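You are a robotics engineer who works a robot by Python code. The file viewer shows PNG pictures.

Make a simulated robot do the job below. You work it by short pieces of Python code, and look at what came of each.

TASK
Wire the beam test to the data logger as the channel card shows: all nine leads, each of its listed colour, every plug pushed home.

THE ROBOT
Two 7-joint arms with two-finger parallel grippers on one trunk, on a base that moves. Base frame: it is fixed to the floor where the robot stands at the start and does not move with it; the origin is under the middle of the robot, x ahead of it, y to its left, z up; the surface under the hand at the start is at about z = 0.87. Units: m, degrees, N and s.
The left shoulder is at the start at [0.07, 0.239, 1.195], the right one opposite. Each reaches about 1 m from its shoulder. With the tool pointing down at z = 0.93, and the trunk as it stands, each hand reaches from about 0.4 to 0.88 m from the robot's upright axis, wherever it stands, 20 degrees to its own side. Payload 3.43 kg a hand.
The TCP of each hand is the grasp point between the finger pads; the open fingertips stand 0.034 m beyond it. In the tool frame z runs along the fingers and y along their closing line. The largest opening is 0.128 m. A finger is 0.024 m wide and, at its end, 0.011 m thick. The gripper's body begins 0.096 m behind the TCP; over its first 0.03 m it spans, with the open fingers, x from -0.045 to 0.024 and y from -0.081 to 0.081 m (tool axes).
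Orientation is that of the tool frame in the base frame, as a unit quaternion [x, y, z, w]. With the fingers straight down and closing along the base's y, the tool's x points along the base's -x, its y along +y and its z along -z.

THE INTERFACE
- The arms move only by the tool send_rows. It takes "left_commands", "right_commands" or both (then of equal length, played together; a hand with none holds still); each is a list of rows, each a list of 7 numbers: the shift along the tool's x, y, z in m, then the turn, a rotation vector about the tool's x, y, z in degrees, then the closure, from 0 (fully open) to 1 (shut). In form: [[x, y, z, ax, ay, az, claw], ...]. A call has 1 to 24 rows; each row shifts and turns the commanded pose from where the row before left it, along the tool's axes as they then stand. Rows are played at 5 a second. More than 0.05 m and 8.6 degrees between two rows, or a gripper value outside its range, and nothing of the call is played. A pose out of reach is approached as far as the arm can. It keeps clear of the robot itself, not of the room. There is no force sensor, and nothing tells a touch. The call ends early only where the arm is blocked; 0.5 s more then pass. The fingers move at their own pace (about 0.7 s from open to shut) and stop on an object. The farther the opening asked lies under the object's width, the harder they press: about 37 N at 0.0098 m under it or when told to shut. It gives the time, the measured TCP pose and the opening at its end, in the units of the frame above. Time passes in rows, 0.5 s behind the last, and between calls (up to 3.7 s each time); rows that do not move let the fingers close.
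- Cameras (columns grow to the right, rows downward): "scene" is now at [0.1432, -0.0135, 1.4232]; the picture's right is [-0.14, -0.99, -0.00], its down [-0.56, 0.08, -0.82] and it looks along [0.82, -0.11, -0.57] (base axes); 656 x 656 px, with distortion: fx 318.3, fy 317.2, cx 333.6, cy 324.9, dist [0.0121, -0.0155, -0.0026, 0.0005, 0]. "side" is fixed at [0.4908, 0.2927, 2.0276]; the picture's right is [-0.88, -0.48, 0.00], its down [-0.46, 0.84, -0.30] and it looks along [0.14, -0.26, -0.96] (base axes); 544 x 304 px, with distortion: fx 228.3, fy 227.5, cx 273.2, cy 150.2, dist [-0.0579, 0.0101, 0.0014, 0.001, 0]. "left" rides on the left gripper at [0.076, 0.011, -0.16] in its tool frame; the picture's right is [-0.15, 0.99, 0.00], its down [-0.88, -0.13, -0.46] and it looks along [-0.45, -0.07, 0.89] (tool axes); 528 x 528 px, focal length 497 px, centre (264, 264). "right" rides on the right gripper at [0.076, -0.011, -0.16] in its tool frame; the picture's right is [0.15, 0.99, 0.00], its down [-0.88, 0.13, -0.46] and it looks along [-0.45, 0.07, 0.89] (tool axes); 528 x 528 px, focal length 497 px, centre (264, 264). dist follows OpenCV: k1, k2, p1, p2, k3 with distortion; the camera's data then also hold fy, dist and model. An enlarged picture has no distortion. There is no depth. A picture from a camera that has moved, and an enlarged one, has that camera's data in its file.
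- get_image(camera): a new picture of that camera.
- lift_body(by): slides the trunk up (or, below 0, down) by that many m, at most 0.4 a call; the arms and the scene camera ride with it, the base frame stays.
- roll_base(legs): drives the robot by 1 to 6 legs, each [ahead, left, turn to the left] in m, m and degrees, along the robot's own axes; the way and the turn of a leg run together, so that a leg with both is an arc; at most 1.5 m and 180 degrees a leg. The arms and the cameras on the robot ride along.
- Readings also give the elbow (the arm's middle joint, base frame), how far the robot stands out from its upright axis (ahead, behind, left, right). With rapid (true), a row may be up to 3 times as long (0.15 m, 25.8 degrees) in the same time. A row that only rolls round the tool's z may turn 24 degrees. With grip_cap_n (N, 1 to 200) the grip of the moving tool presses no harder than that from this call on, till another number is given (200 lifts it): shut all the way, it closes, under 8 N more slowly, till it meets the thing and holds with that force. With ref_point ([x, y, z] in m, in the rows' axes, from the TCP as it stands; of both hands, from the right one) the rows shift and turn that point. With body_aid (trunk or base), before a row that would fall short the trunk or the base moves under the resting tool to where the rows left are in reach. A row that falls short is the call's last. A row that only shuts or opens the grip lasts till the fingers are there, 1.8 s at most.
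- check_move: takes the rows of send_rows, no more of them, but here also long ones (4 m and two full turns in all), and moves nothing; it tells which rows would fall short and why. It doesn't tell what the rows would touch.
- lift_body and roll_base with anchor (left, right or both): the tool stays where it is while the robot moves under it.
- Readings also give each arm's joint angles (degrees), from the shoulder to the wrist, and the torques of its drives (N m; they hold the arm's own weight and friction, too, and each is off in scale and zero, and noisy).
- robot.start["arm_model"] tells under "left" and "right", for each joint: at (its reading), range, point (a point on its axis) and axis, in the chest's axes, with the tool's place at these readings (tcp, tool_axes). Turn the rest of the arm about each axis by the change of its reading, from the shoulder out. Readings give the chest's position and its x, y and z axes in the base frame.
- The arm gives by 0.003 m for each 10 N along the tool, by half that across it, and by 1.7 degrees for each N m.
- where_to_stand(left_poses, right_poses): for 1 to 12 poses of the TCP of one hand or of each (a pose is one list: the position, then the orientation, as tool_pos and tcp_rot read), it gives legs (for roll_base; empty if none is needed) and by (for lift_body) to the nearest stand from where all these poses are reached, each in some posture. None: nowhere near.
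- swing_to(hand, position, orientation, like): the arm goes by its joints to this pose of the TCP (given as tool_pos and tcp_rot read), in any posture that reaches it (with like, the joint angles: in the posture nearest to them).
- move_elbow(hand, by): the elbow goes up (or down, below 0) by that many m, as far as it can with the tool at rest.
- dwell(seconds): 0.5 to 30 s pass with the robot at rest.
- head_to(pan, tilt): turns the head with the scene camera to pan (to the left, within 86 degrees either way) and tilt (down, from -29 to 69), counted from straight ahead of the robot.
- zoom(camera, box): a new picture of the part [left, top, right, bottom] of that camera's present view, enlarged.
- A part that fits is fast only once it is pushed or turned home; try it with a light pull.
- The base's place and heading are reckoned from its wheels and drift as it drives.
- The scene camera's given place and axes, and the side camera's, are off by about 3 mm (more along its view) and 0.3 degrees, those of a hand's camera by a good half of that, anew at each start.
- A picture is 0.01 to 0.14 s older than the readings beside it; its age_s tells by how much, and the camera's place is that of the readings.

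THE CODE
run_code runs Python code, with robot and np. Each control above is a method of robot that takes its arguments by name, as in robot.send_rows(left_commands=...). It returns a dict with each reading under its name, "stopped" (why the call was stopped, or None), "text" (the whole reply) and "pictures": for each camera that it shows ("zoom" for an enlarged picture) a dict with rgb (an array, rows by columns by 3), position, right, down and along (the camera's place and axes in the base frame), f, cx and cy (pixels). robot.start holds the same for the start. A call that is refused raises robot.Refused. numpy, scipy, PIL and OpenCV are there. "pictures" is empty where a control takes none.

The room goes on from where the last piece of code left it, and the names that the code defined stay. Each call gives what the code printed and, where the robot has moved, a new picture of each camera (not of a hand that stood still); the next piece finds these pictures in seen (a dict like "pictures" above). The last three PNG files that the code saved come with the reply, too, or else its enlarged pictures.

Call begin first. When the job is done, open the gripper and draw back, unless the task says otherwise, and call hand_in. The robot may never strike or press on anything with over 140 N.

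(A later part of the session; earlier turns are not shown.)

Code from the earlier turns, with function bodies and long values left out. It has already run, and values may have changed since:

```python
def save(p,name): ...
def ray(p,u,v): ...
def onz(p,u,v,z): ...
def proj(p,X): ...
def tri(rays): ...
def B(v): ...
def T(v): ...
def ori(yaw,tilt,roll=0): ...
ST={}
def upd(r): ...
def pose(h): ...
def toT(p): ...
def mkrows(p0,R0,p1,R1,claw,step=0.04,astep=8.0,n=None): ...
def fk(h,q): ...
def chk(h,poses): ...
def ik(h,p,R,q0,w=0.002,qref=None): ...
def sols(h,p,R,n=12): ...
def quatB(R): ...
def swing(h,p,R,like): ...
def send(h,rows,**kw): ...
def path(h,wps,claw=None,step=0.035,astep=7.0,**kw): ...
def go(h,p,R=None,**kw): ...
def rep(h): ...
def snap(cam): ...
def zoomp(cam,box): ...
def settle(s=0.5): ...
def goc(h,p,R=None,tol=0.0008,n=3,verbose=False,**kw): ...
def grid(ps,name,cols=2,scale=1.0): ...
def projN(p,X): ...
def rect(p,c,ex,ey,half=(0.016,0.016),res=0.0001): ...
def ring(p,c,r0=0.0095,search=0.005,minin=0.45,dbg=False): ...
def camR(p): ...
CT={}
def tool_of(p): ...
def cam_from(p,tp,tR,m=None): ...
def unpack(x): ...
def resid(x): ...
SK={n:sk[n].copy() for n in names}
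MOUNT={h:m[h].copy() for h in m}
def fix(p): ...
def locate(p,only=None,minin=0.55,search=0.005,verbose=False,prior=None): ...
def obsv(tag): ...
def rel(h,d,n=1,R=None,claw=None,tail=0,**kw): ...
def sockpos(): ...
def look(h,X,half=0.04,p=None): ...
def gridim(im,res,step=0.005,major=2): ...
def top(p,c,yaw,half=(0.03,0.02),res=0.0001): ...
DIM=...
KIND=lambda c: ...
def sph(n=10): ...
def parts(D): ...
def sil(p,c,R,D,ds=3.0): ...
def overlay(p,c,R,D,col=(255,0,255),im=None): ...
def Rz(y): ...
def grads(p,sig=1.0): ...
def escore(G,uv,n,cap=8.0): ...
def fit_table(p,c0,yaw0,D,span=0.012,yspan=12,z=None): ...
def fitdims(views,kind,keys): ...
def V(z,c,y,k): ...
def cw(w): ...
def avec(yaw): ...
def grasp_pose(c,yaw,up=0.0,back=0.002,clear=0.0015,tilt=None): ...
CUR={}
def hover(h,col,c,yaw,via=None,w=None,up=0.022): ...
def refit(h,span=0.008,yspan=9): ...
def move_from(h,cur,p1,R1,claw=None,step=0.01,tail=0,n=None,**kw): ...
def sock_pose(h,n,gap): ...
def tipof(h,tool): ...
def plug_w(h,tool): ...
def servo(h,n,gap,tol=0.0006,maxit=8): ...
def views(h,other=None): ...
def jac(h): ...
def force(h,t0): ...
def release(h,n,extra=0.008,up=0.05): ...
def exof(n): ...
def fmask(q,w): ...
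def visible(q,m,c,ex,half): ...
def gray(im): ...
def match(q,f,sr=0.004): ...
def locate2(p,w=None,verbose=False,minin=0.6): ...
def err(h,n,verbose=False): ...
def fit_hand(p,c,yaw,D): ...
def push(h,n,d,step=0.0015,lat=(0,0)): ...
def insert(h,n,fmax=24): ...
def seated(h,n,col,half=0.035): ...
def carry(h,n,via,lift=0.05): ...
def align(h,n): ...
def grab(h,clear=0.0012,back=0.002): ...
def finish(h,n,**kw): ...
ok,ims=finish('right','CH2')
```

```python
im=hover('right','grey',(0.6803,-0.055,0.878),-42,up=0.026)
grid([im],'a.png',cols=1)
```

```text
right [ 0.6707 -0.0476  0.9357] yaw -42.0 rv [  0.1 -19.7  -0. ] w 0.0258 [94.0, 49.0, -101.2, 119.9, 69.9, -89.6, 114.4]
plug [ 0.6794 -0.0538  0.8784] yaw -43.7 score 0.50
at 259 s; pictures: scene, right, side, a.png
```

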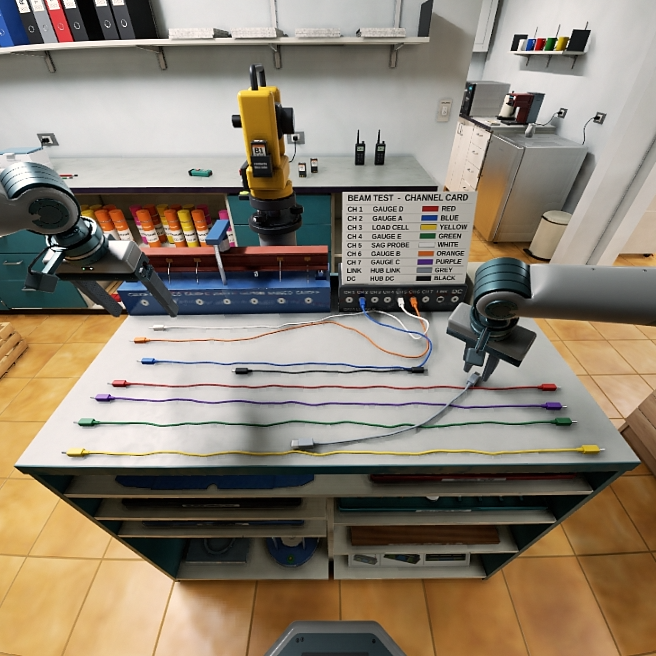

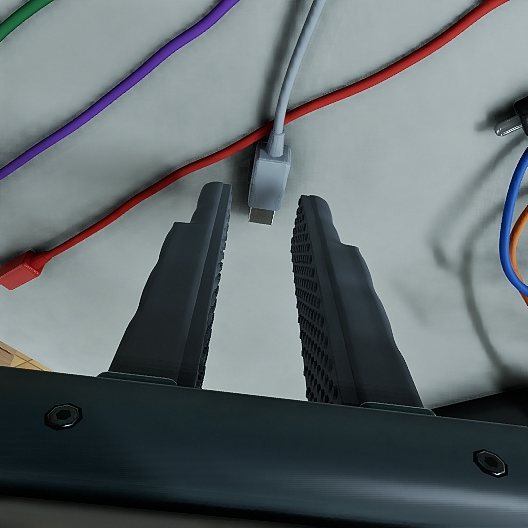

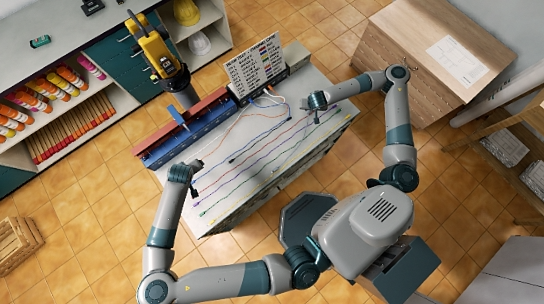

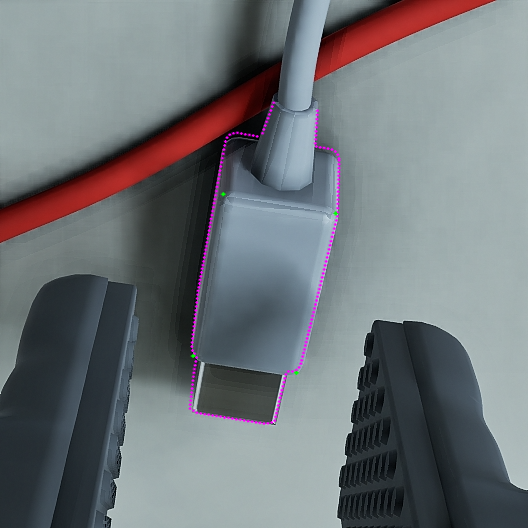

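```python
ims=grab('right',clear=0.0046,back=0.0015)
rel('right',[0,0,0.03],3);settle();z=fix(look('right',plug_w('right',pose('right'))[0],0.03));ims.append(overlay(z,*plug_w('right',z['tool']),CUR['right']['D']))
grid(ims,'a.png',cols=3,scale=0.85)
```

```text
before closing: plug in tool [-5.5 -0.1 35.8] z 0.9099 score 0.54
before closing: plug in tool [-0.1  1.2 33.4] z 0.9100 score 0.56
right [ 0.672  -0.0471  0.9105] yaw -43.5 rv [  0.  -20.1  -0. ] w 0.0137 [91.2, 48.4, -101.8, 119.4, 66.9, -88.8, 116.7]
z [0.9102 0.9098 0.9105 0.9109]
closed: plug in tool [-0.4 -0.4 34.1] yaw in hand -1.0 score 0.58
at 265 s; pictures: scene, right, side, a.png
```

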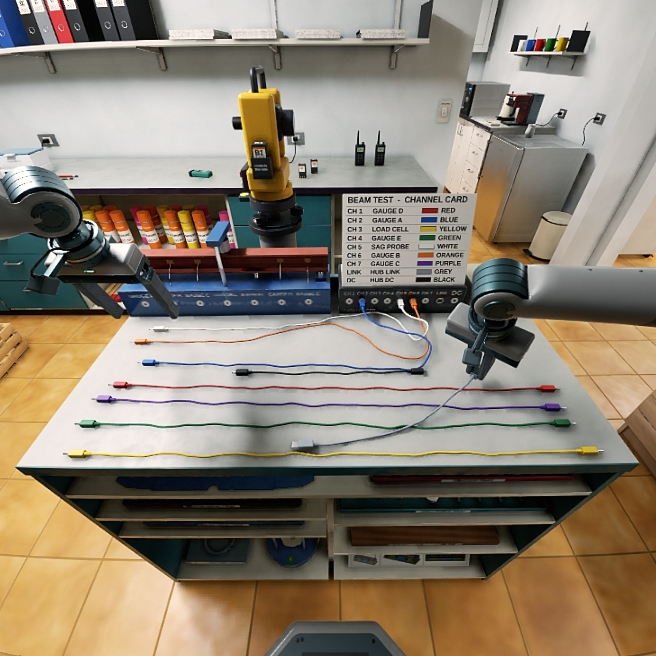

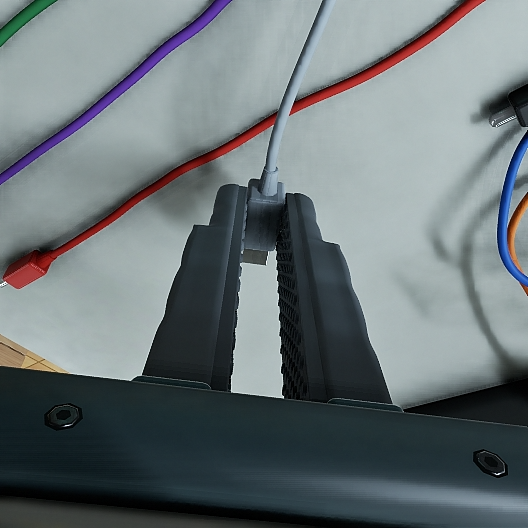

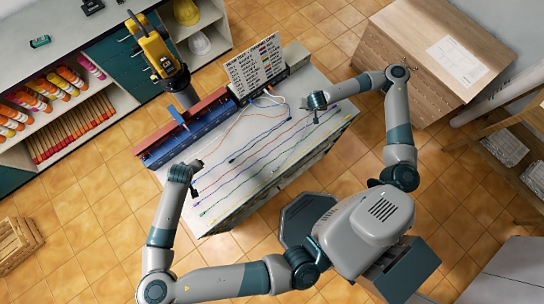

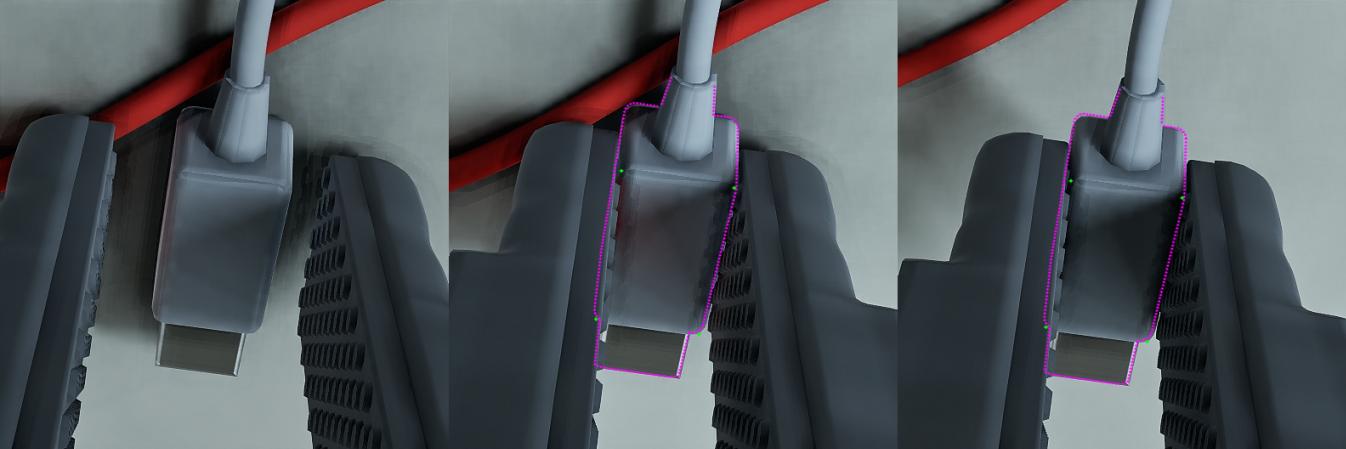

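```python
p0,R0=pose('right')
r=path('right',[(p0+[0,0,0.03],R0),((0.75,-0.12,0.99),ori(-30,20)),((0.83,-0.167,0.98),ori(-5,20))],step=0.012,astep=4)
ok=carry('right','HLINK',[],lift=0.001) and align('right','HLINK');print(ok)
grid(views('right'),'a.png',cols=1)
```

```text
right [ 0.8797 -0.1696  0.9471] yaw 1.5 rv [ -0.2 -19.9   0. ] w 0.0137 [89.4, 47.2, -93.1, 73.1, 81.9, -68.2, 26.4]
  e [-12.1  -0.8  -1.4] ['LINK', 'DC', 'HDC', 't8']
  e [-8.4 -0.3 -0.6] ['LINK', 'DC', 'HDC', 't8']
  e [-8.4 -0.3 -0.6] ['LINK', 'DC', 'HDC', 't8']
  e [-1.4  0.1  0.5] ['DC', 'HDC', 't9']
True
at 274 s; pictures: scene, right, side, a.png
```

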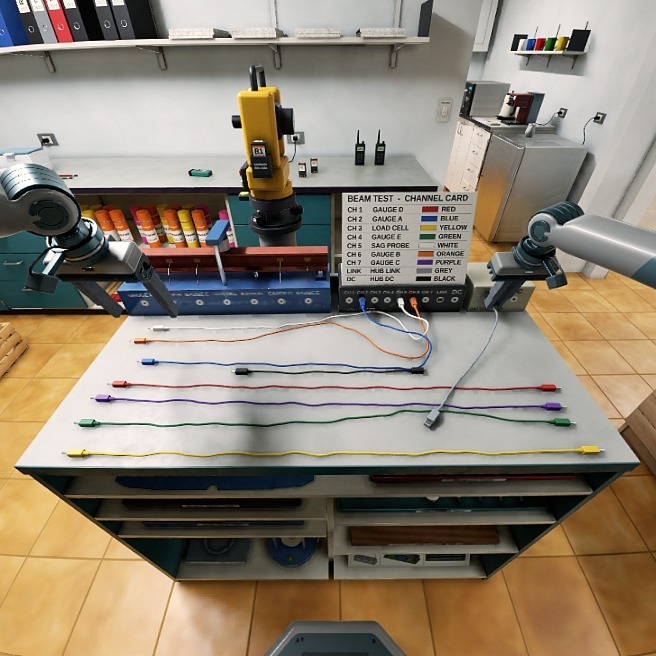

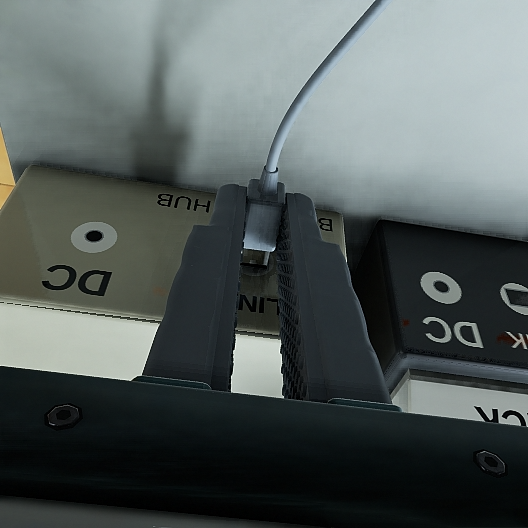

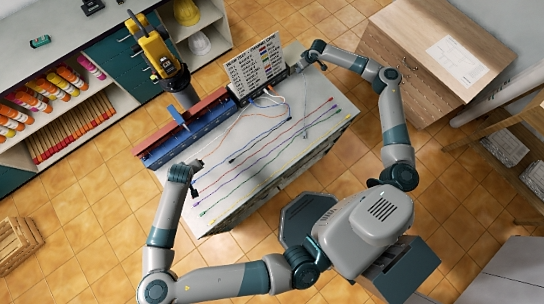

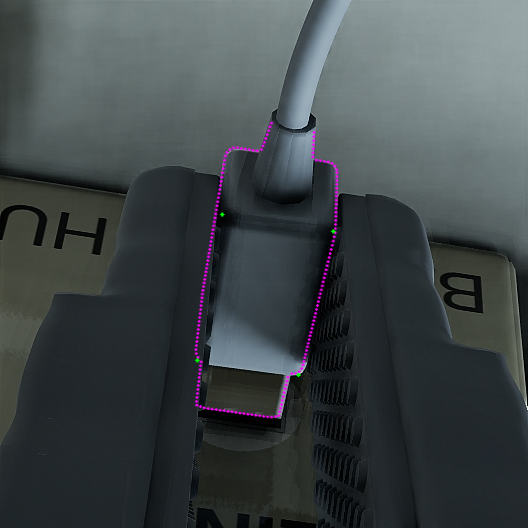

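```python
BIAS={'right':0.0005,'left':0.0}
def bias(h,dz=None):
    dz=BIAS[h] if dz is None else dz
    ch,Rh=CUR[h]['hand'];cam=CT[h][0]+MOUNT[h][:3];D=CUR[h]['D'];tip=ch+Rh[:,0]*(D['L']/2+D['PL']/2);v=cam-tip;up=Rh[:,2]
    CUR[h]['hand']=(ch+v*dz/(v@up),Rh)
bias('right')
if servo('right','HLINK',0.0025,tol=0.0006):
    ok,ims=finish('right','HLINK');grid(ims,'a.png',scale=0.8)
```

```text
e [-1.9  0.1  1. ] ['DC', 'HDC', 't9']
  e [-1.7  0.1 -0.2] ['DC', 'HDC', 't8']
  push 6.5 -> e [ 2.8 -0.2 -0. ] F [ 3. -0.  0.] rms 0.12 
  push 10.2 -> e [11.8 -0.1 -0.1] F [ 9.  0. -1.] rms 0.12 
  push 2.0 -> e [11.9 -0.1 -0. ] F [ 9. -0.  1.] rms 0.12 
  push 2.0 -> e [12.  -0.1 -0.1] F [15. -0.  0.] rms 0.14 
  push 2.0 -> e [12.  -0.1 -0.1] F [20.  1. -2.] rms 0.13 
  push -10.5 -> e [11.9 -0.1  0.1] F [-3.  2.  1.] rms 0.13 
home at 12.0, held True
  push 2.5 -> e [11.9 -0.1  0. ] F [-2.  2.  1.] rms 0.12
at 285 s; pictures: scene, right, side, a.png
```

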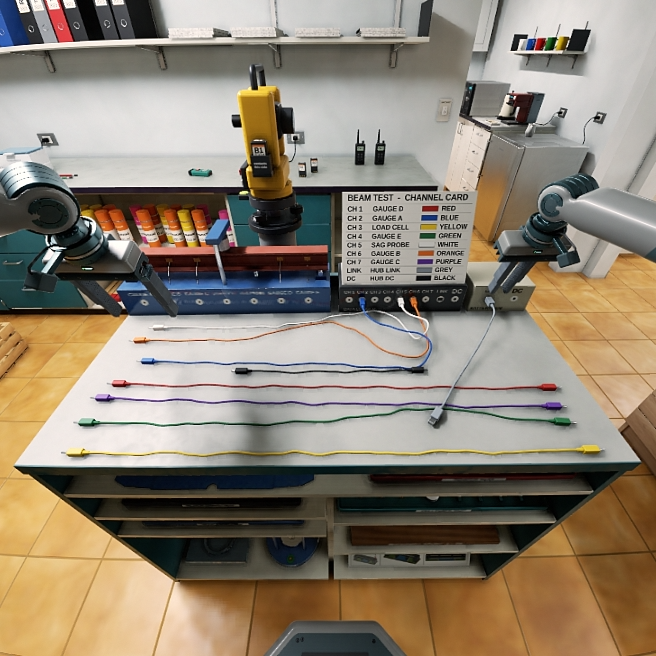

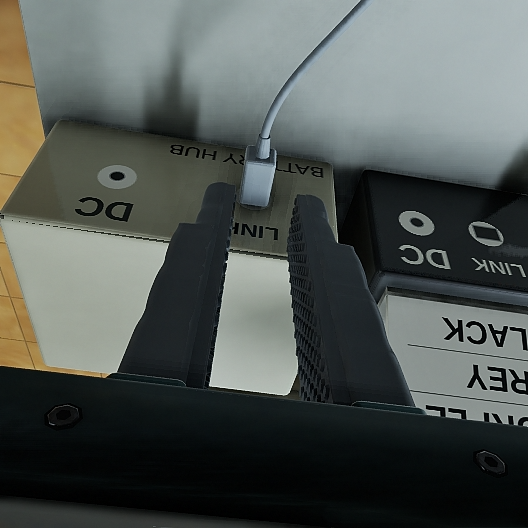

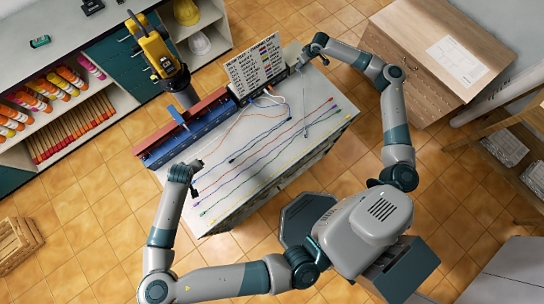

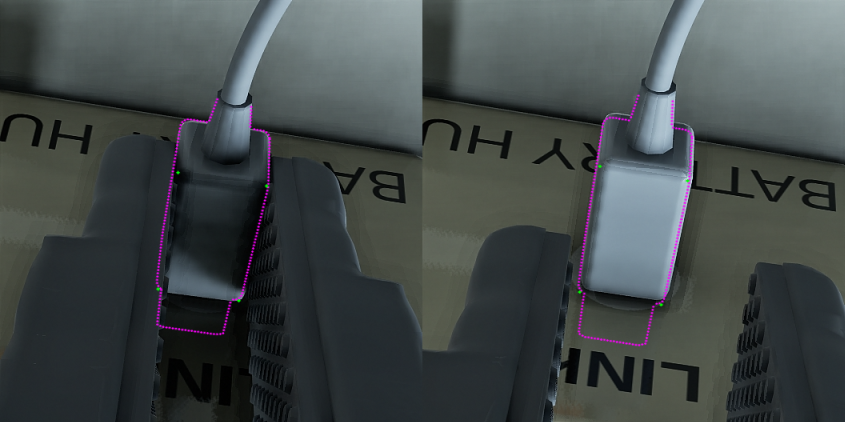

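```python
path('right',[((0.84,-0.19,1.03),ori(20,15)),((0.86,-0.2,1.03),ori(90,5)),((0.905,-0.2,1.03),ori(90,5))],claw=0.3);settle();rep('right')
p=fix(snap('right'));z=fix(look('right',SK['HLINK']+[-0.01,0,0],0.025,p=p));save(z,'a.png');print(z['position'])
```

```text
right [ 0.897  -0.2023  1.0295] yaw 90.2 rv [-0.1 -5.   0. ] w 0.0893 [95.0, 22.5, -82.2, 12.0, 86.4, -97.3, -100.2]
[ 0.9097 -0.2906  1.1785]
at 290 s; pictures: scene, right, side, a.png
```

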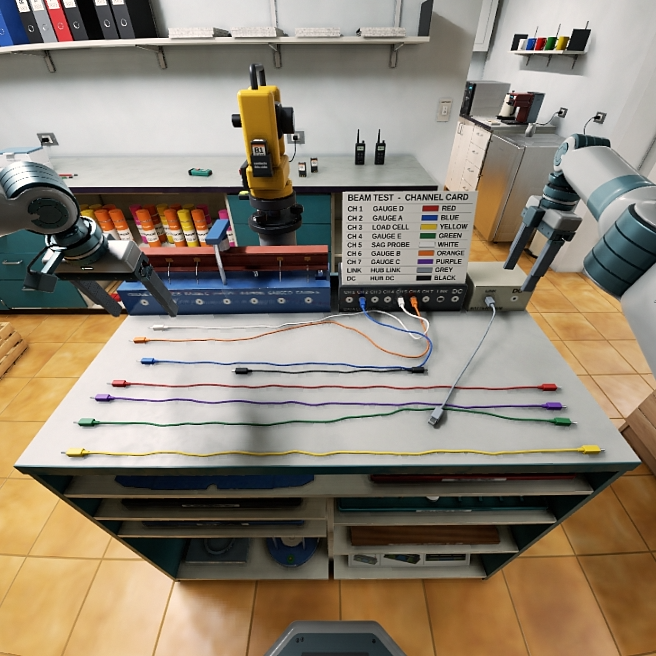

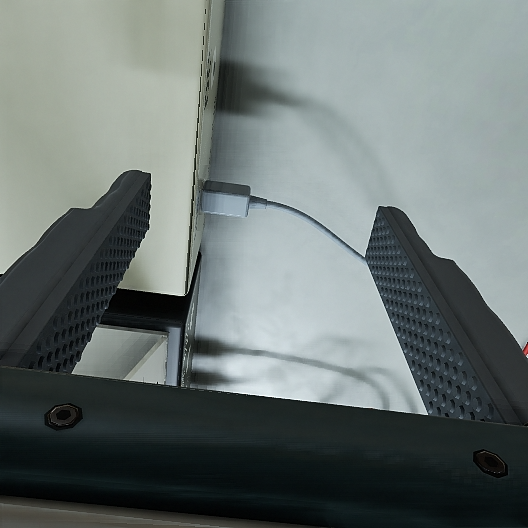

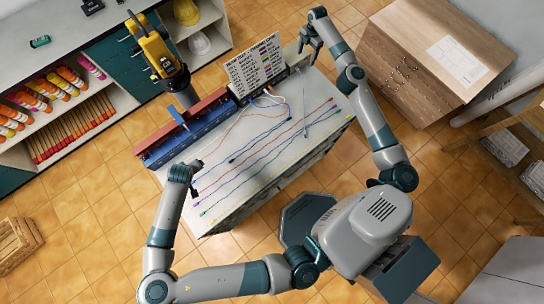

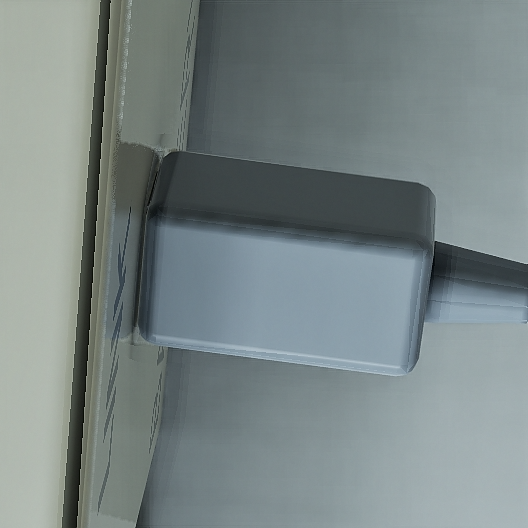

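```python
path('right',[((0.78,-0.1,1.03),ori(90,10))]);settle();rep('right')
def scene_fit(col,uv,yaw,yspan=15,span=0.015,half=22):
    z=zoomp('scene',[uv[0]-55,uv[1]-55,uv[0]+55,uv[1]+55]);s=snap('scene');c=onz(s,*uv,0.877);D=DIM[KIND(col)]
    c,y,sc=fit_table(z,c,yaw,D,span=span,yspan=yspan);print(col,c,y,sc);return c,y,overlay(z,c,Rz(y),D)
c,y,im=scene_fit('grey',(436,416),155);grid([im],'a.png',cols=1)
for up in(0.06,0.0):
    p,R=grasp_pose(c,y,up);print(ik('right',p,R,np.array(ST['right_joint angles'])))
print(chk('right',[((0.65,0.0,1.0),ori(120,15)),grasp_pose(c,y,0.06),grasp_pose(c,y,0.0)]))
```

```text
right [ 0.7747 -0.0984  1.0302] yaw 89.9 rv [  0.1 -10.   -0. ] w 0.0893 [89.3, 47.4, -76.5, 80.6, 95.6, -96.9, -55.6]
grey [0.5962 0.0433 0.8784] 141.32 0.6392832747382006
(array([ 92.6728,  47.734 , -93.6564, 107.7952, 111.0491, -84.9251, -82.4851]), np.float64(5.0515026177122144e-06), array([ 0.474 , -0.2909,  1.2025]))
(array([ 85.2737,  47.4783, -92.7292, 107.0891, 105.0669, -82.2792, -83.5349]), np.float64(4.245474739786114e-06), array([ 0.4744, -0.2895,  1.1626]))
every row is in reach
at 292 s; pictures: scene, right, side, a.png
```

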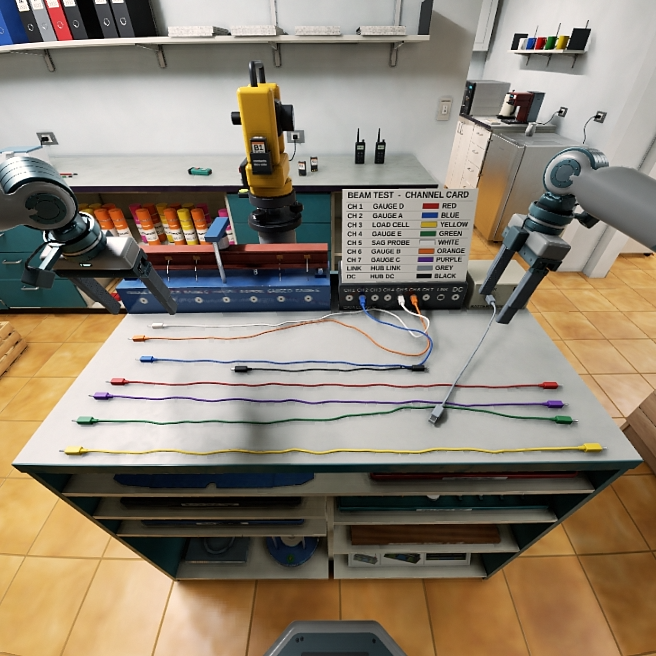

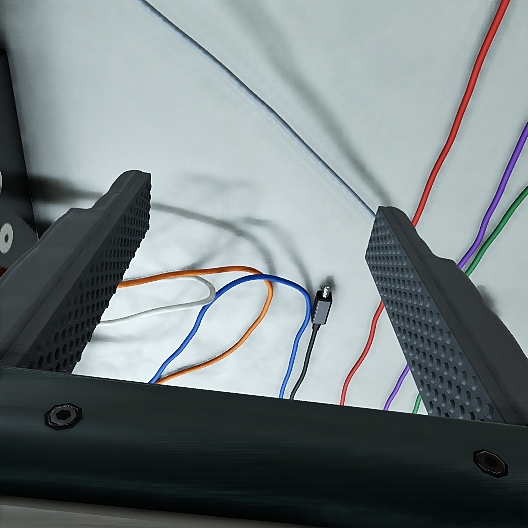

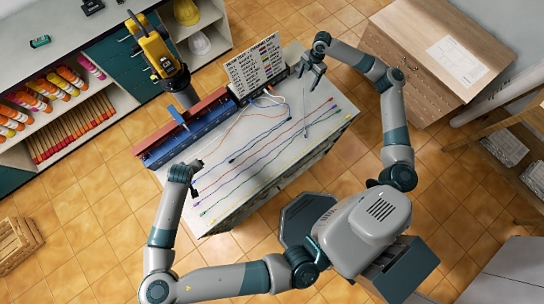

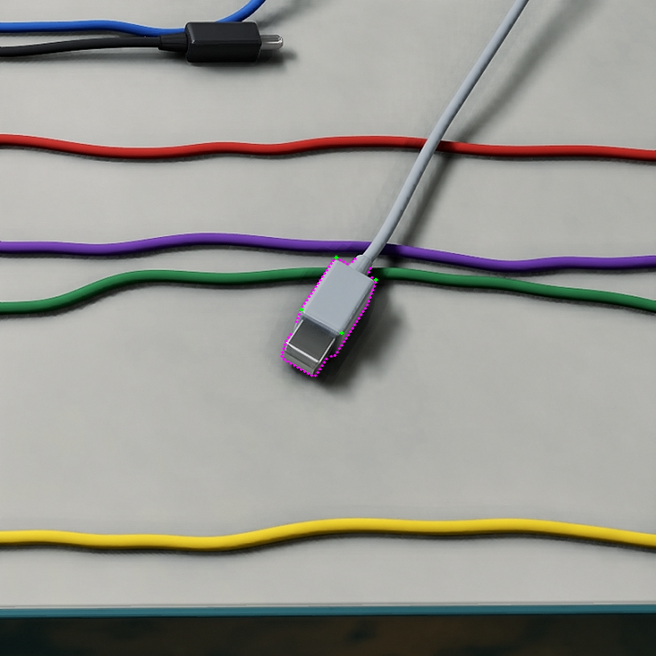

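```python
im=hover('right','grey',c,y,via=[((0.66,0.0,1.01),ori(125,15))],up=0.026)
ims=grab('right',clear=0.0052,back=0.0015);bias('right')
rel('right',[0.002,0,0.03],3);settle();z=fix(look('right',plug_w('right',pose('right'))[0],0.03));ims.append(overlay(z,*plug_w('right',z['tool']),CUR['right']['D']))
grid([im]+ims,'a.png',cols=4,scale=0.7)
```

```text
right [0.6095 0.0332 0.9349] yaw 141.1 rv [ -0.2 -19.9   0. ] w 0.0254 [76.4, 47.2, -76.0, 107.9, 101.9, -93.3, -80.2]
plug [0.5947 0.0452 0.8784] yaw 140.7 score 0.53
before closing: plug in tool [ 1.2 -0.7 33.8] z 0.9108 score 0.56
before closing: plug in tool [-2.1  0.2 37.2] z 0.9122 score 0.57
right [0.6041 0.0355 0.9119] yaw 140.6 rv [  0.1 -20.2  -0. ] w 0.0138 [73.9, 47.4, -76.6, 108.7, 100.0, -91.2, -79.8]
z [0.9118 0.9127 0.9119 0.9128]
closed: plug in tool [-1.9 -0.2 36.8] yaw in hand 0.0 score 0.65
at 300 s; pictures: scene, right, side, a.png
```

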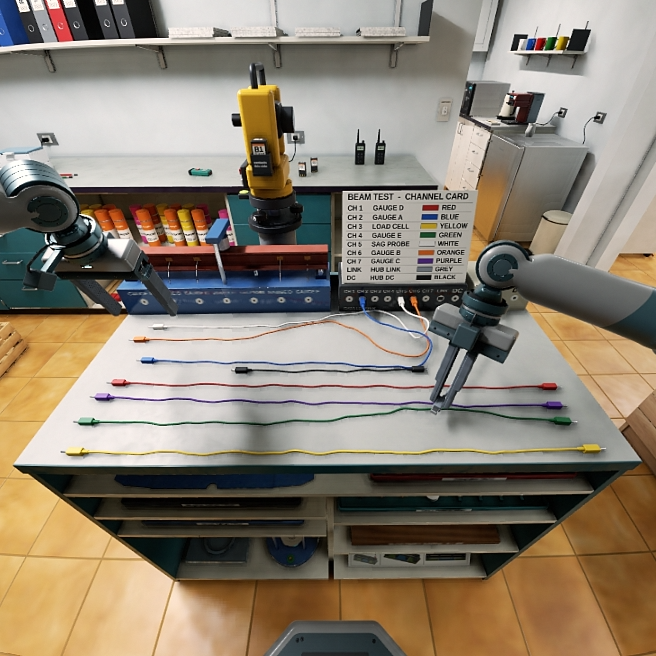

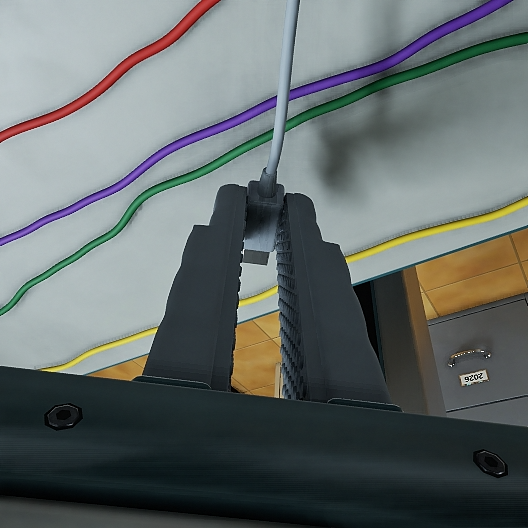

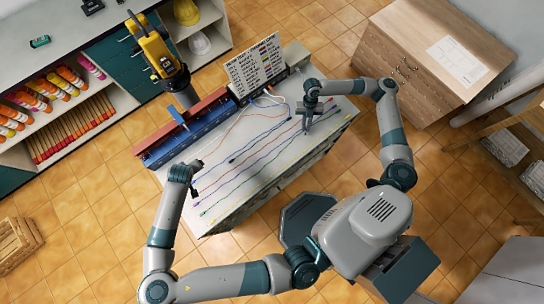

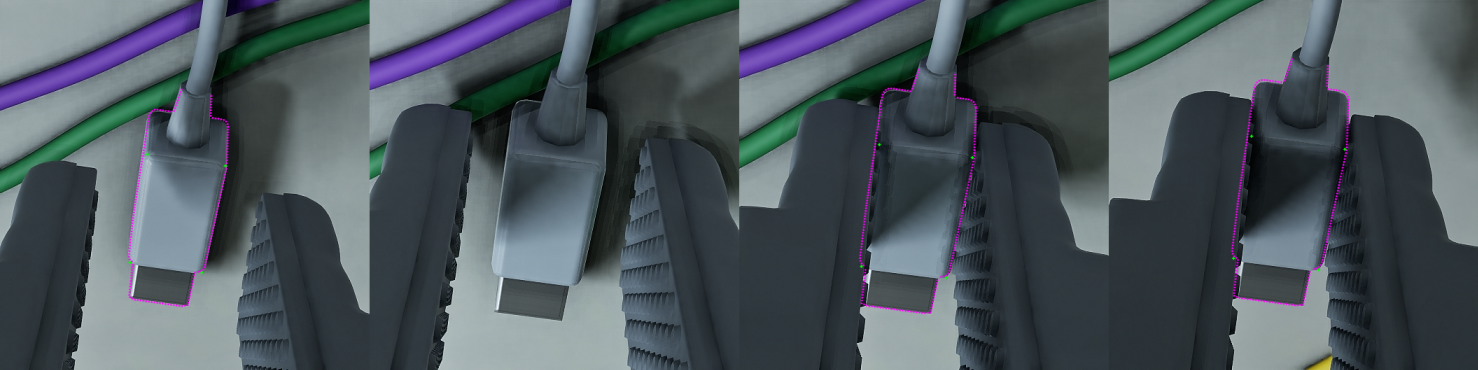

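```python
ok=carry('right','LINK',[((0.65,0.02,0.99),ori(120,20)),((0.74,-0.01,1.0),ori(60,20)),((0.82,-0.04,0.99),ori(10,20))],lift=0.01) and align('right','LINK');print(ok)
grid(views('right'),'a.png',cols=1)
```

```text
right [ 0.8748 -0.039   0.9503] yaw 0.3 rv [  0.  -20.2  -0. ] w 0.0138 [82.1, 38.5, -79.4, 80.6, 69.6, -79.2, 41.6]
  e [-11.4   1.5  -0.3] ['CH5', 'CH6', 'DC', 't6']
  e [-6.7 -0.  -0.6] ['CH5', 'CH6', 'DC', 't6']
  e [-6.7 -0.  -0.6] ['CH5', 'CH6', 'DC', 't6']
  e [-3.2  0.7 -0.7] ['CH5', 'CH6', 'DC', 't6']
  e [-3.1  0.7 -0.5] ['CH5', 'CH6', 'DC', 't6']
  e [-3.   0.   0.4] ['CH5', 'CH6', 'DC', 't6']
True
at 311 s; pictures: scene, right, side, a.png
```

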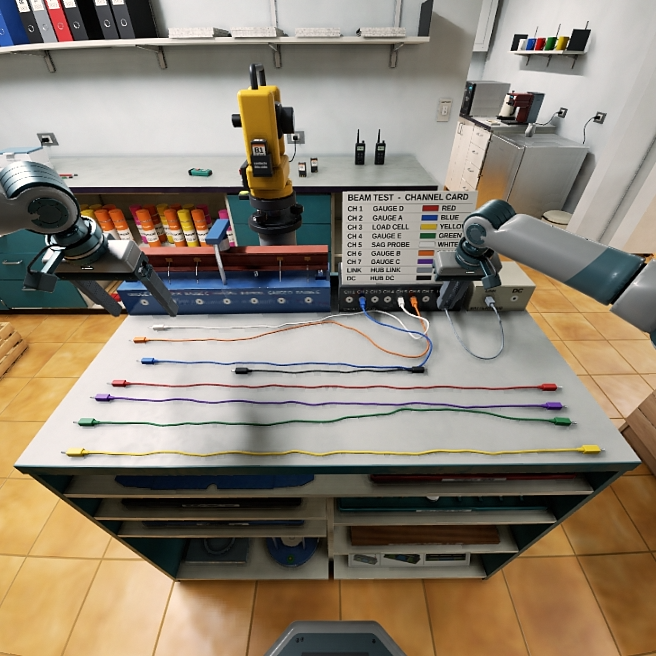

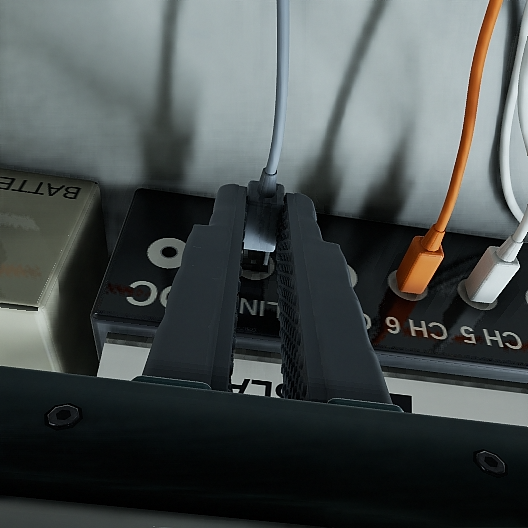

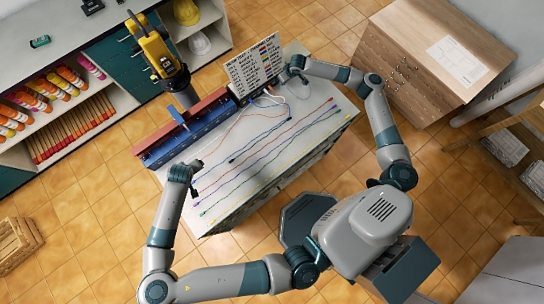

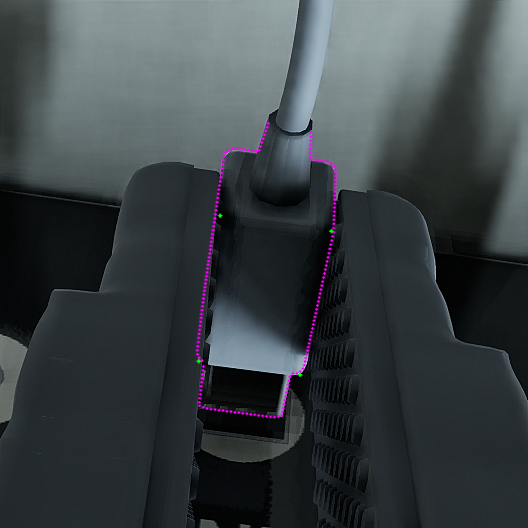

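```python
def insert(h,n,fmax=26):
    C=CUR[h];PL=C['D']['PL'];e,p=err(h,n);C['T0']=np.array(ST[h+'_joint torques']);C['cmd']=e[0]
    e=push(h,n,0.0048-e[0])
    if e[0]<0.0015: e=push(h,n,0.002)
    if e[0]<0.002:
        print('did not enter');push(h,n,-0.004-C['cmd']);return False
    e=push(h,n,PL+0.002-C['cmd']);ok=False
    for i in range(8):
        if C['F'][0]>fmax: break
        e2=push(h,n,0.002);de=e2[0]-e[0];e=e2
        if e[0]>PL-0.0016 and de<0.00025 and C['F'][0]>14: ok=True;break
    home=e[0]
    if not ok:
        print('not home');push(h,n,e[0]-C['cmd']);return False
    e=push(h,n,e[0]-C['cmd']-0.001,step=0.003)
    for i in range(2):
        if C['F'][0]>-1.5: e=push(h,n,-0.001)
    held=e[0]>home-0.0004;print('home at %.1f, held %s'%(home*1000,held))
    e=push(h,n,0.003 if held else 0.009)
    return held
ok,ims=finish('right','LINK')
if ok:
    ims.append(hover('right','black',(0.7098,0.0579,0.877),-90.7,via=[((0.80,-0.03,1.03),ori(-10,20)),((0.71,0.05,1.02),ori(-85,20))],up=0.026))
grid(ims,'a.png',cols=3,scale=0.8)
```

```text
push 7.8 -> e [ 1.6 -1.8  1.2] F [7. 1. 1.] rms 0.25 
did not enter
  push -8.8 -> e [-4.6 -1.5  1.1] F [-0.  0. -1.] rms 0.21
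at 314 s; pictures: scene, side, a.png
```

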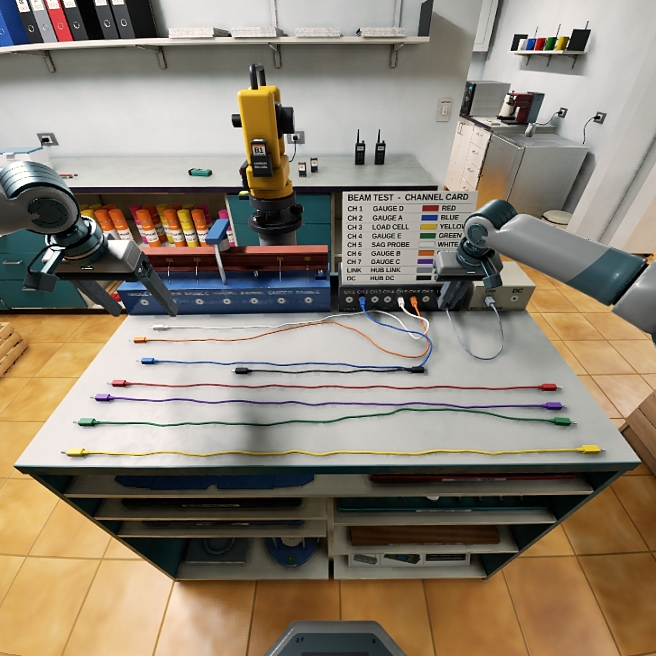

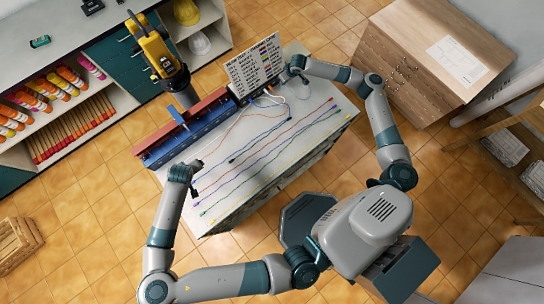

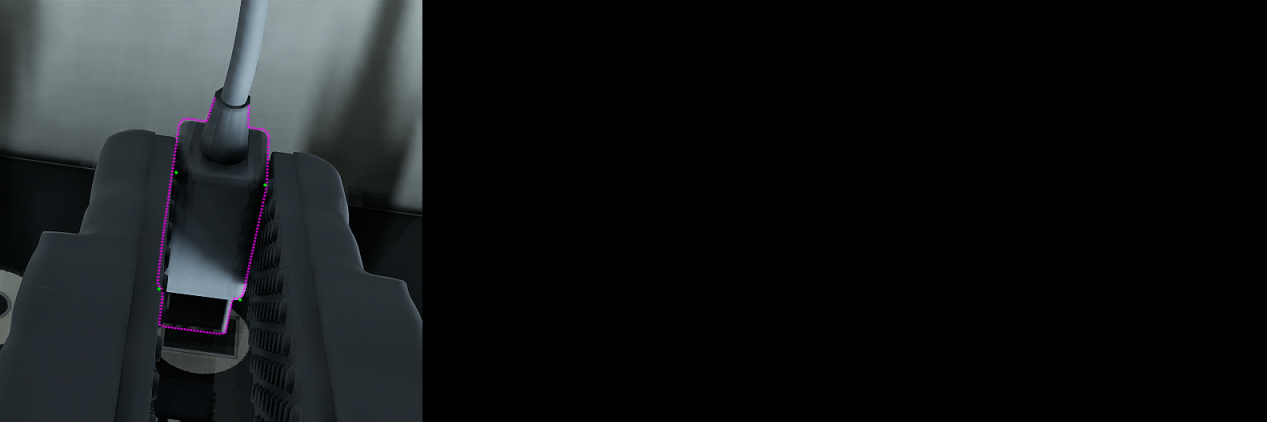

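```python
def insert(h,n,fmax=26):
    C=CUR[h];PL=C['D']['PL'];e,p=err(h,n);C['T0']=np.array(ST[h+'_joint torques']);C['cmd']=e[0]
    e=push(h,n,0.004-e[0])
    for i in range(3):
        if e[0]>=0.0025: break
        lat=-e[1:] if np.hypot(*e[1:])>0.0006 else np.zeros(2)
        e=push(h,n,0.0012 if C['F'][0]<7 else 0.0001,lat=lat)
    if e[0]<0.0025:
        print('did not enter');push(h,n,-0.004-C['cmd']);return False
    e=push(h,n,PL+0.002-C['cmd']);ok=False
    for i in range(8):
        if C['F'][0]>fmax: break
        e2=push(h,n,0.002);de=e2[0]-e[0];e=e2
        if e[0]>PL-0.0016 and de<0.00025 and C['F'][0]>14: ok=True;break
    home=e[0]
    if not ok:
        print('not home');push(h,n,e[0]-C['cmd']);return False
    e=push(h,n,e[0]-C['cmd']-0.001,step=0.003)
    for i in range(2):
        if C['F'][0]>-1.5: e=push(h,n,-0.001)
    held=e[0]>home-0.0004;print('home at %.1f, held %s'%(home*1000,held))
    e=push(h,n,0.003 if held else 0.009)
    return held
ok=servo('right','LINK',0.002,tol=0.0006)
if ok: ok,ims=finish('right','LINK')
if ok:
    ims.append(hover('right','black',(0.7098,0.0579,0.877),-90.7,via=[((0.80,-0.03,1.03),ori(-10,20)),((0.71,0.05,1.02),ori(-85,20))],up=0.026))
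grid(ims,'a.png',cols=3,scale=0.8)
```

```text
e [-4.6 -1.5  1.1] ['CH5', 'CH6', 'DC', 't6']
  e [-2.2 -0.2 -0.2] ['CH5', 'CH6', 'DC', 't6']
  push 6.2 -> e [ 3.4  0.  -1.1] F [-0. -0.  3.] rms 0.24 
  push 11.0 -> e [10.   0.2 -1.1] F [10.  0.  3.] rms 0.27 
  push 2.0 -> e [13.8  0.4 -1.2] F [ 8. -1.  3.] rms 0.28 
  push 2.0 -> e [14.1  0.3 -1.2] F [11.  0.  3.] rms 0.30 
  push 2.0 -> e [14.1  0.3 -1.2] F [14. -1.  3.] rms 0.29 
  push -7.9 -> e [14.1  0.3 -1.1] F [-0.  1.  5.] rms 0.29 
  push -1.0 -> e [14.1  0.3 -1. ] F [-4.  0.  6.] rms 0.28 
home at 14.1, held True
  push 3.0 -> e [14.1  0.3 -1.1] F [1. 0. 7.] rms 0.29 
right [0.7109 0.0715 0.9322] yaw -90.8 rv [ -0.2 -20.3   0. ] w 0.0227 [95.2, 24.7, -103.7, 95.8, 86.7, -97.0, 161.6]
plug [0.7102 0.0591 0.8772] yaw -90.0 score 0.58
at 331 s; pictures: scene, right, side, a.png
```

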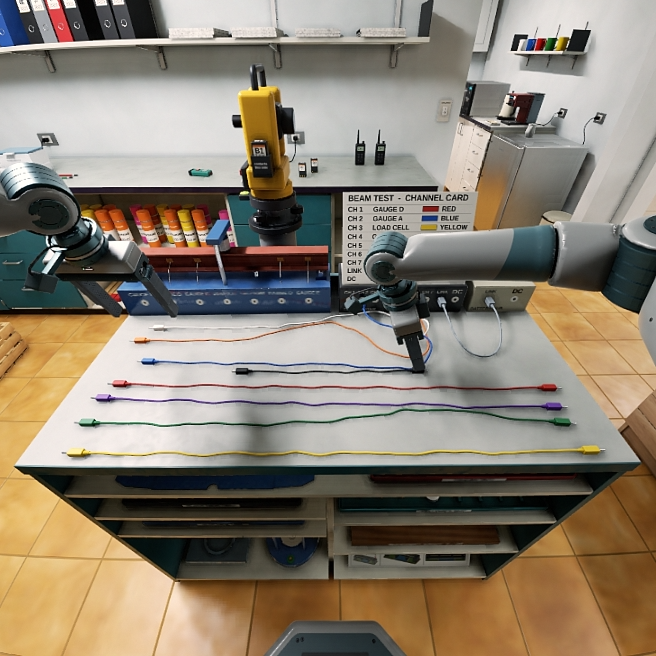

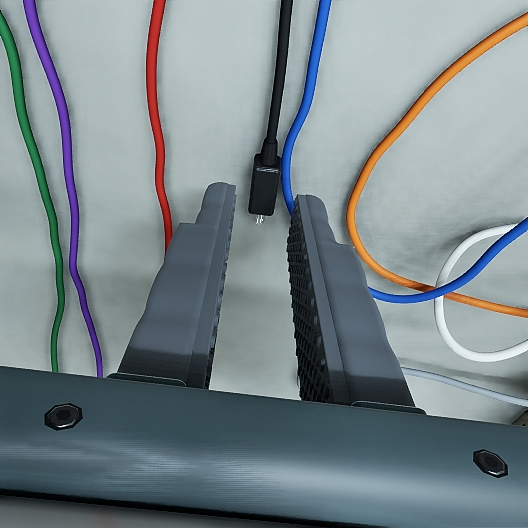

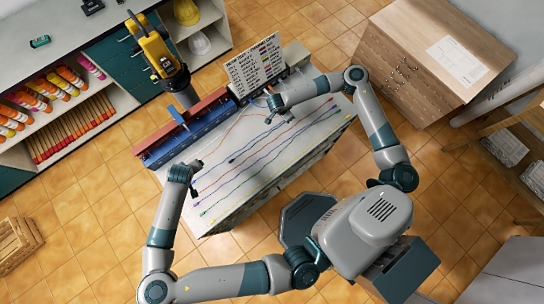

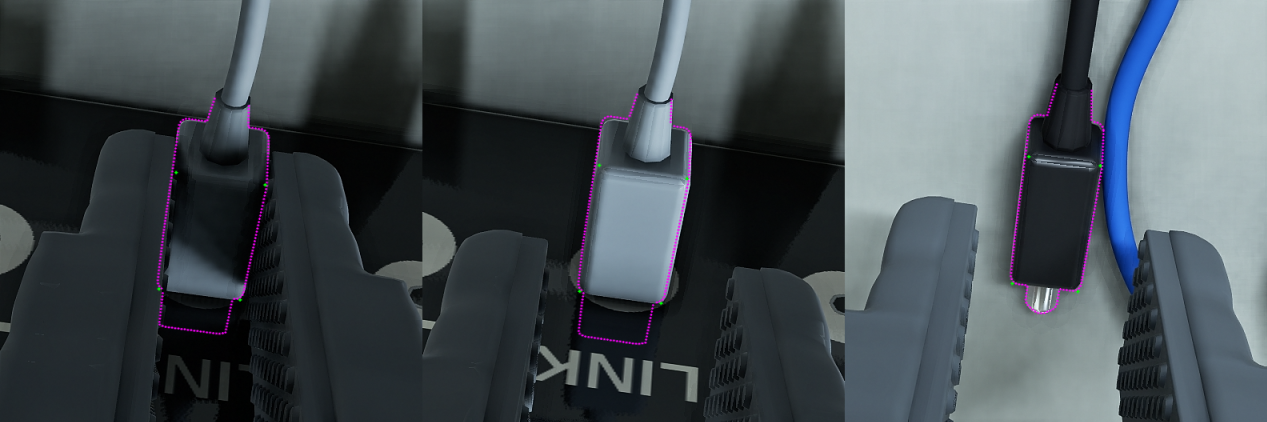

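```python
def lifted(h,dz=0.03):
    rel(h,[0,0,dz],3);settle();z=fix(look(h,plug_w(h,pose(h))[0],0.03));return overlay(z,*plug_w(h,z['tool']),CUR[h]['D'])
BIAS['right']=0.0007
ims=grab('right',clear=0.0044,back=0.0015);bias('right');ims.append(lifted('right'))
grid(ims,'a.png',cols=3,scale=0.8)
```

```text
before closing: plug in tool [ 0.2 -1.3 37.7] z 0.9125 score 0.55
before closing: plug in tool [ 0.4  0.4 34.5] z 0.9100 score 0.55
right [0.7101 0.0693 0.9103] yaw -90.0 rv [ -0.1 -19.9   0. ] w 0.011 [93.3, 25.1, -104.3, 95.9, 84.8, -95.5, 160.8]
z [0.9101 0.9098 0.9103 0.9099]
closed: plug in tool [ 0.1 -0.2 34.9] yaw in hand -0.5 score 0.51
at 335 s; pictures: scene, right, side, a.png
```

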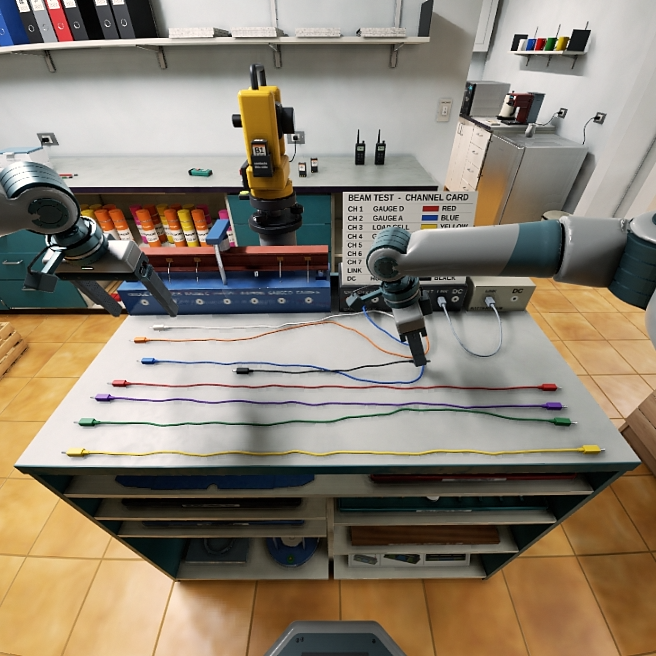

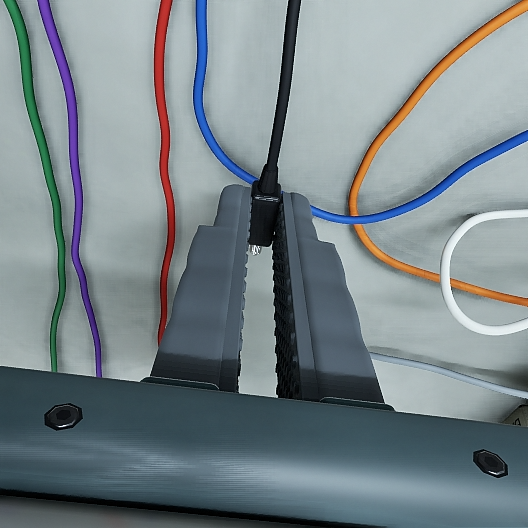

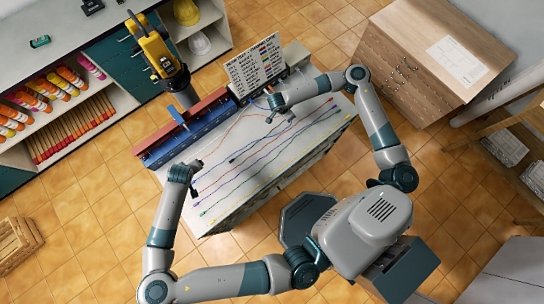

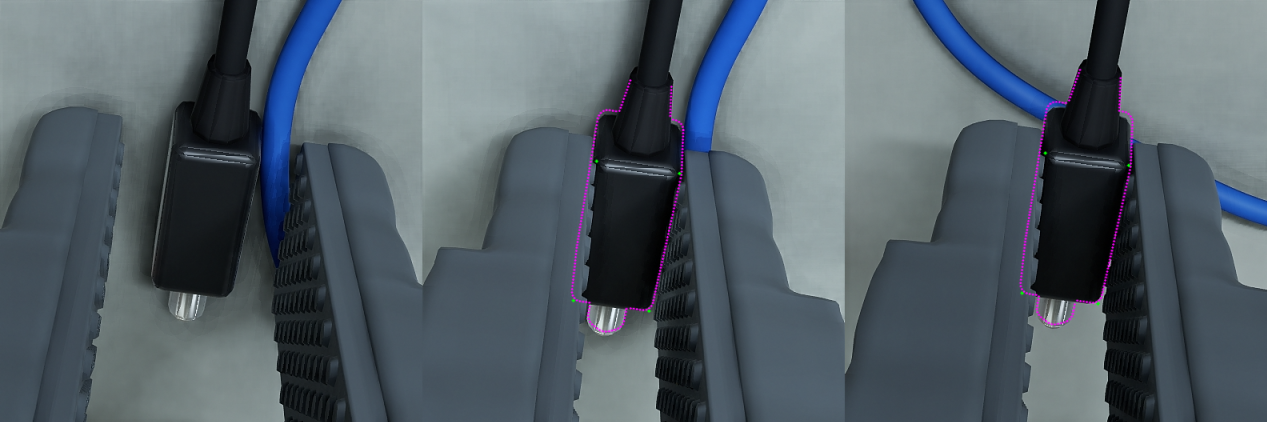

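```python
r=path('right',[((0.705,0.10,1.06),ori(-75,20)),((0.70,0.13,1.19),ori(-60,20)),((0.70,-0.1,1.19),ori(-70,20)),((0.705,-0.30,1.19),ori(-70,20))],step=0.015,astep=4);settle();rep('right')
```

```text
right [ 0.7062 -0.297   1.1907] yaw -69.7 rv [  0.  -20.1  -0. ] w 0.011 [127.2, 58.6, -111.1, 87.9, 87.6, -103.6, 93.0]
at 347 s; pictures: scene, right, side
```

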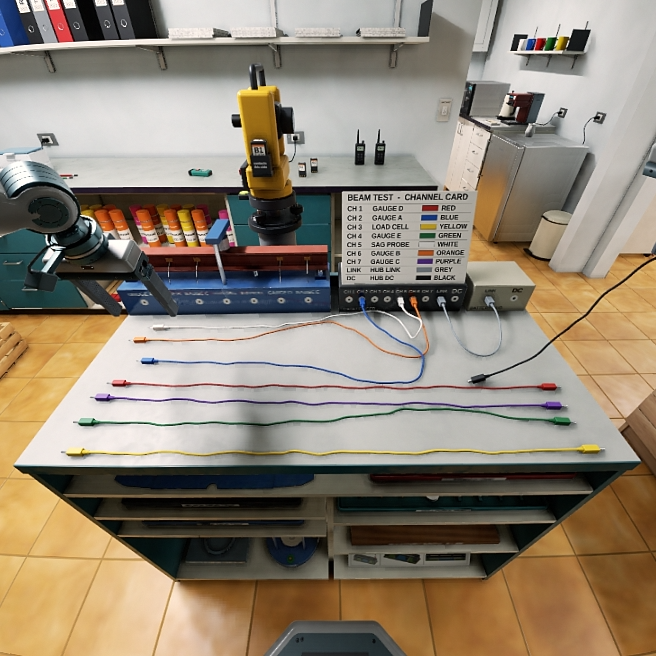

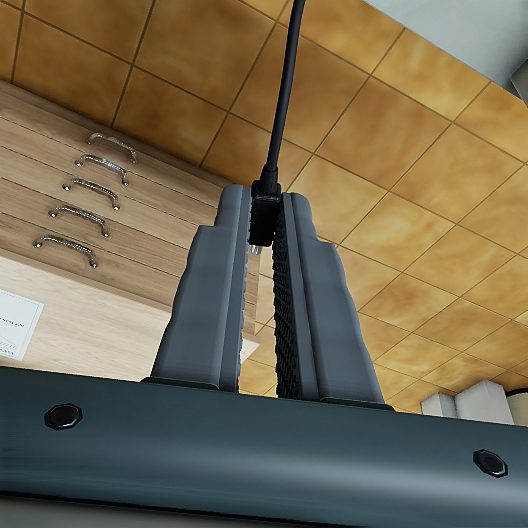

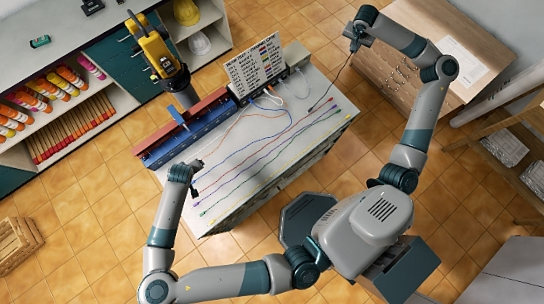

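```python
r=path('right',[((0.83,-0.29,1.19),ori(-45,20)),((0.83,-0.31,1.08),ori(-30,20)),((0.84,-0.26,1.0),ori(-5,20))],step=0.015,astep=4)
ok=carry('right','HDC',[],lift=0.0005) and align('right','HDC');print(ok)
grid(views('right'),'a.png',cols=1)
```

```text
right [ 0.8835 -0.2362  0.9472] yaw 1.1 rv [ -0.2 -19.8   0. ] w 0.011 [96.8, 48.5, -107.2, 65.2, 94.0, -61.6, 16.1]
  e [-12.6   0.9   0.5] ['t3']
  e [-7.3 -0.3 -1.2] ['t5']
  e [-6.9  0.5  0. ] ['t5']
  e [-6.9  0.5  0. ] ['t5']
  e [-3.2 -0.5  1. ] ['t6']
  e [-2.2 -0.   0.9] ['t6']
  e [-2.3 -0.4 -0.1] ['t6']
True
at 360 s; pictures: scene, right, side, a.png
```

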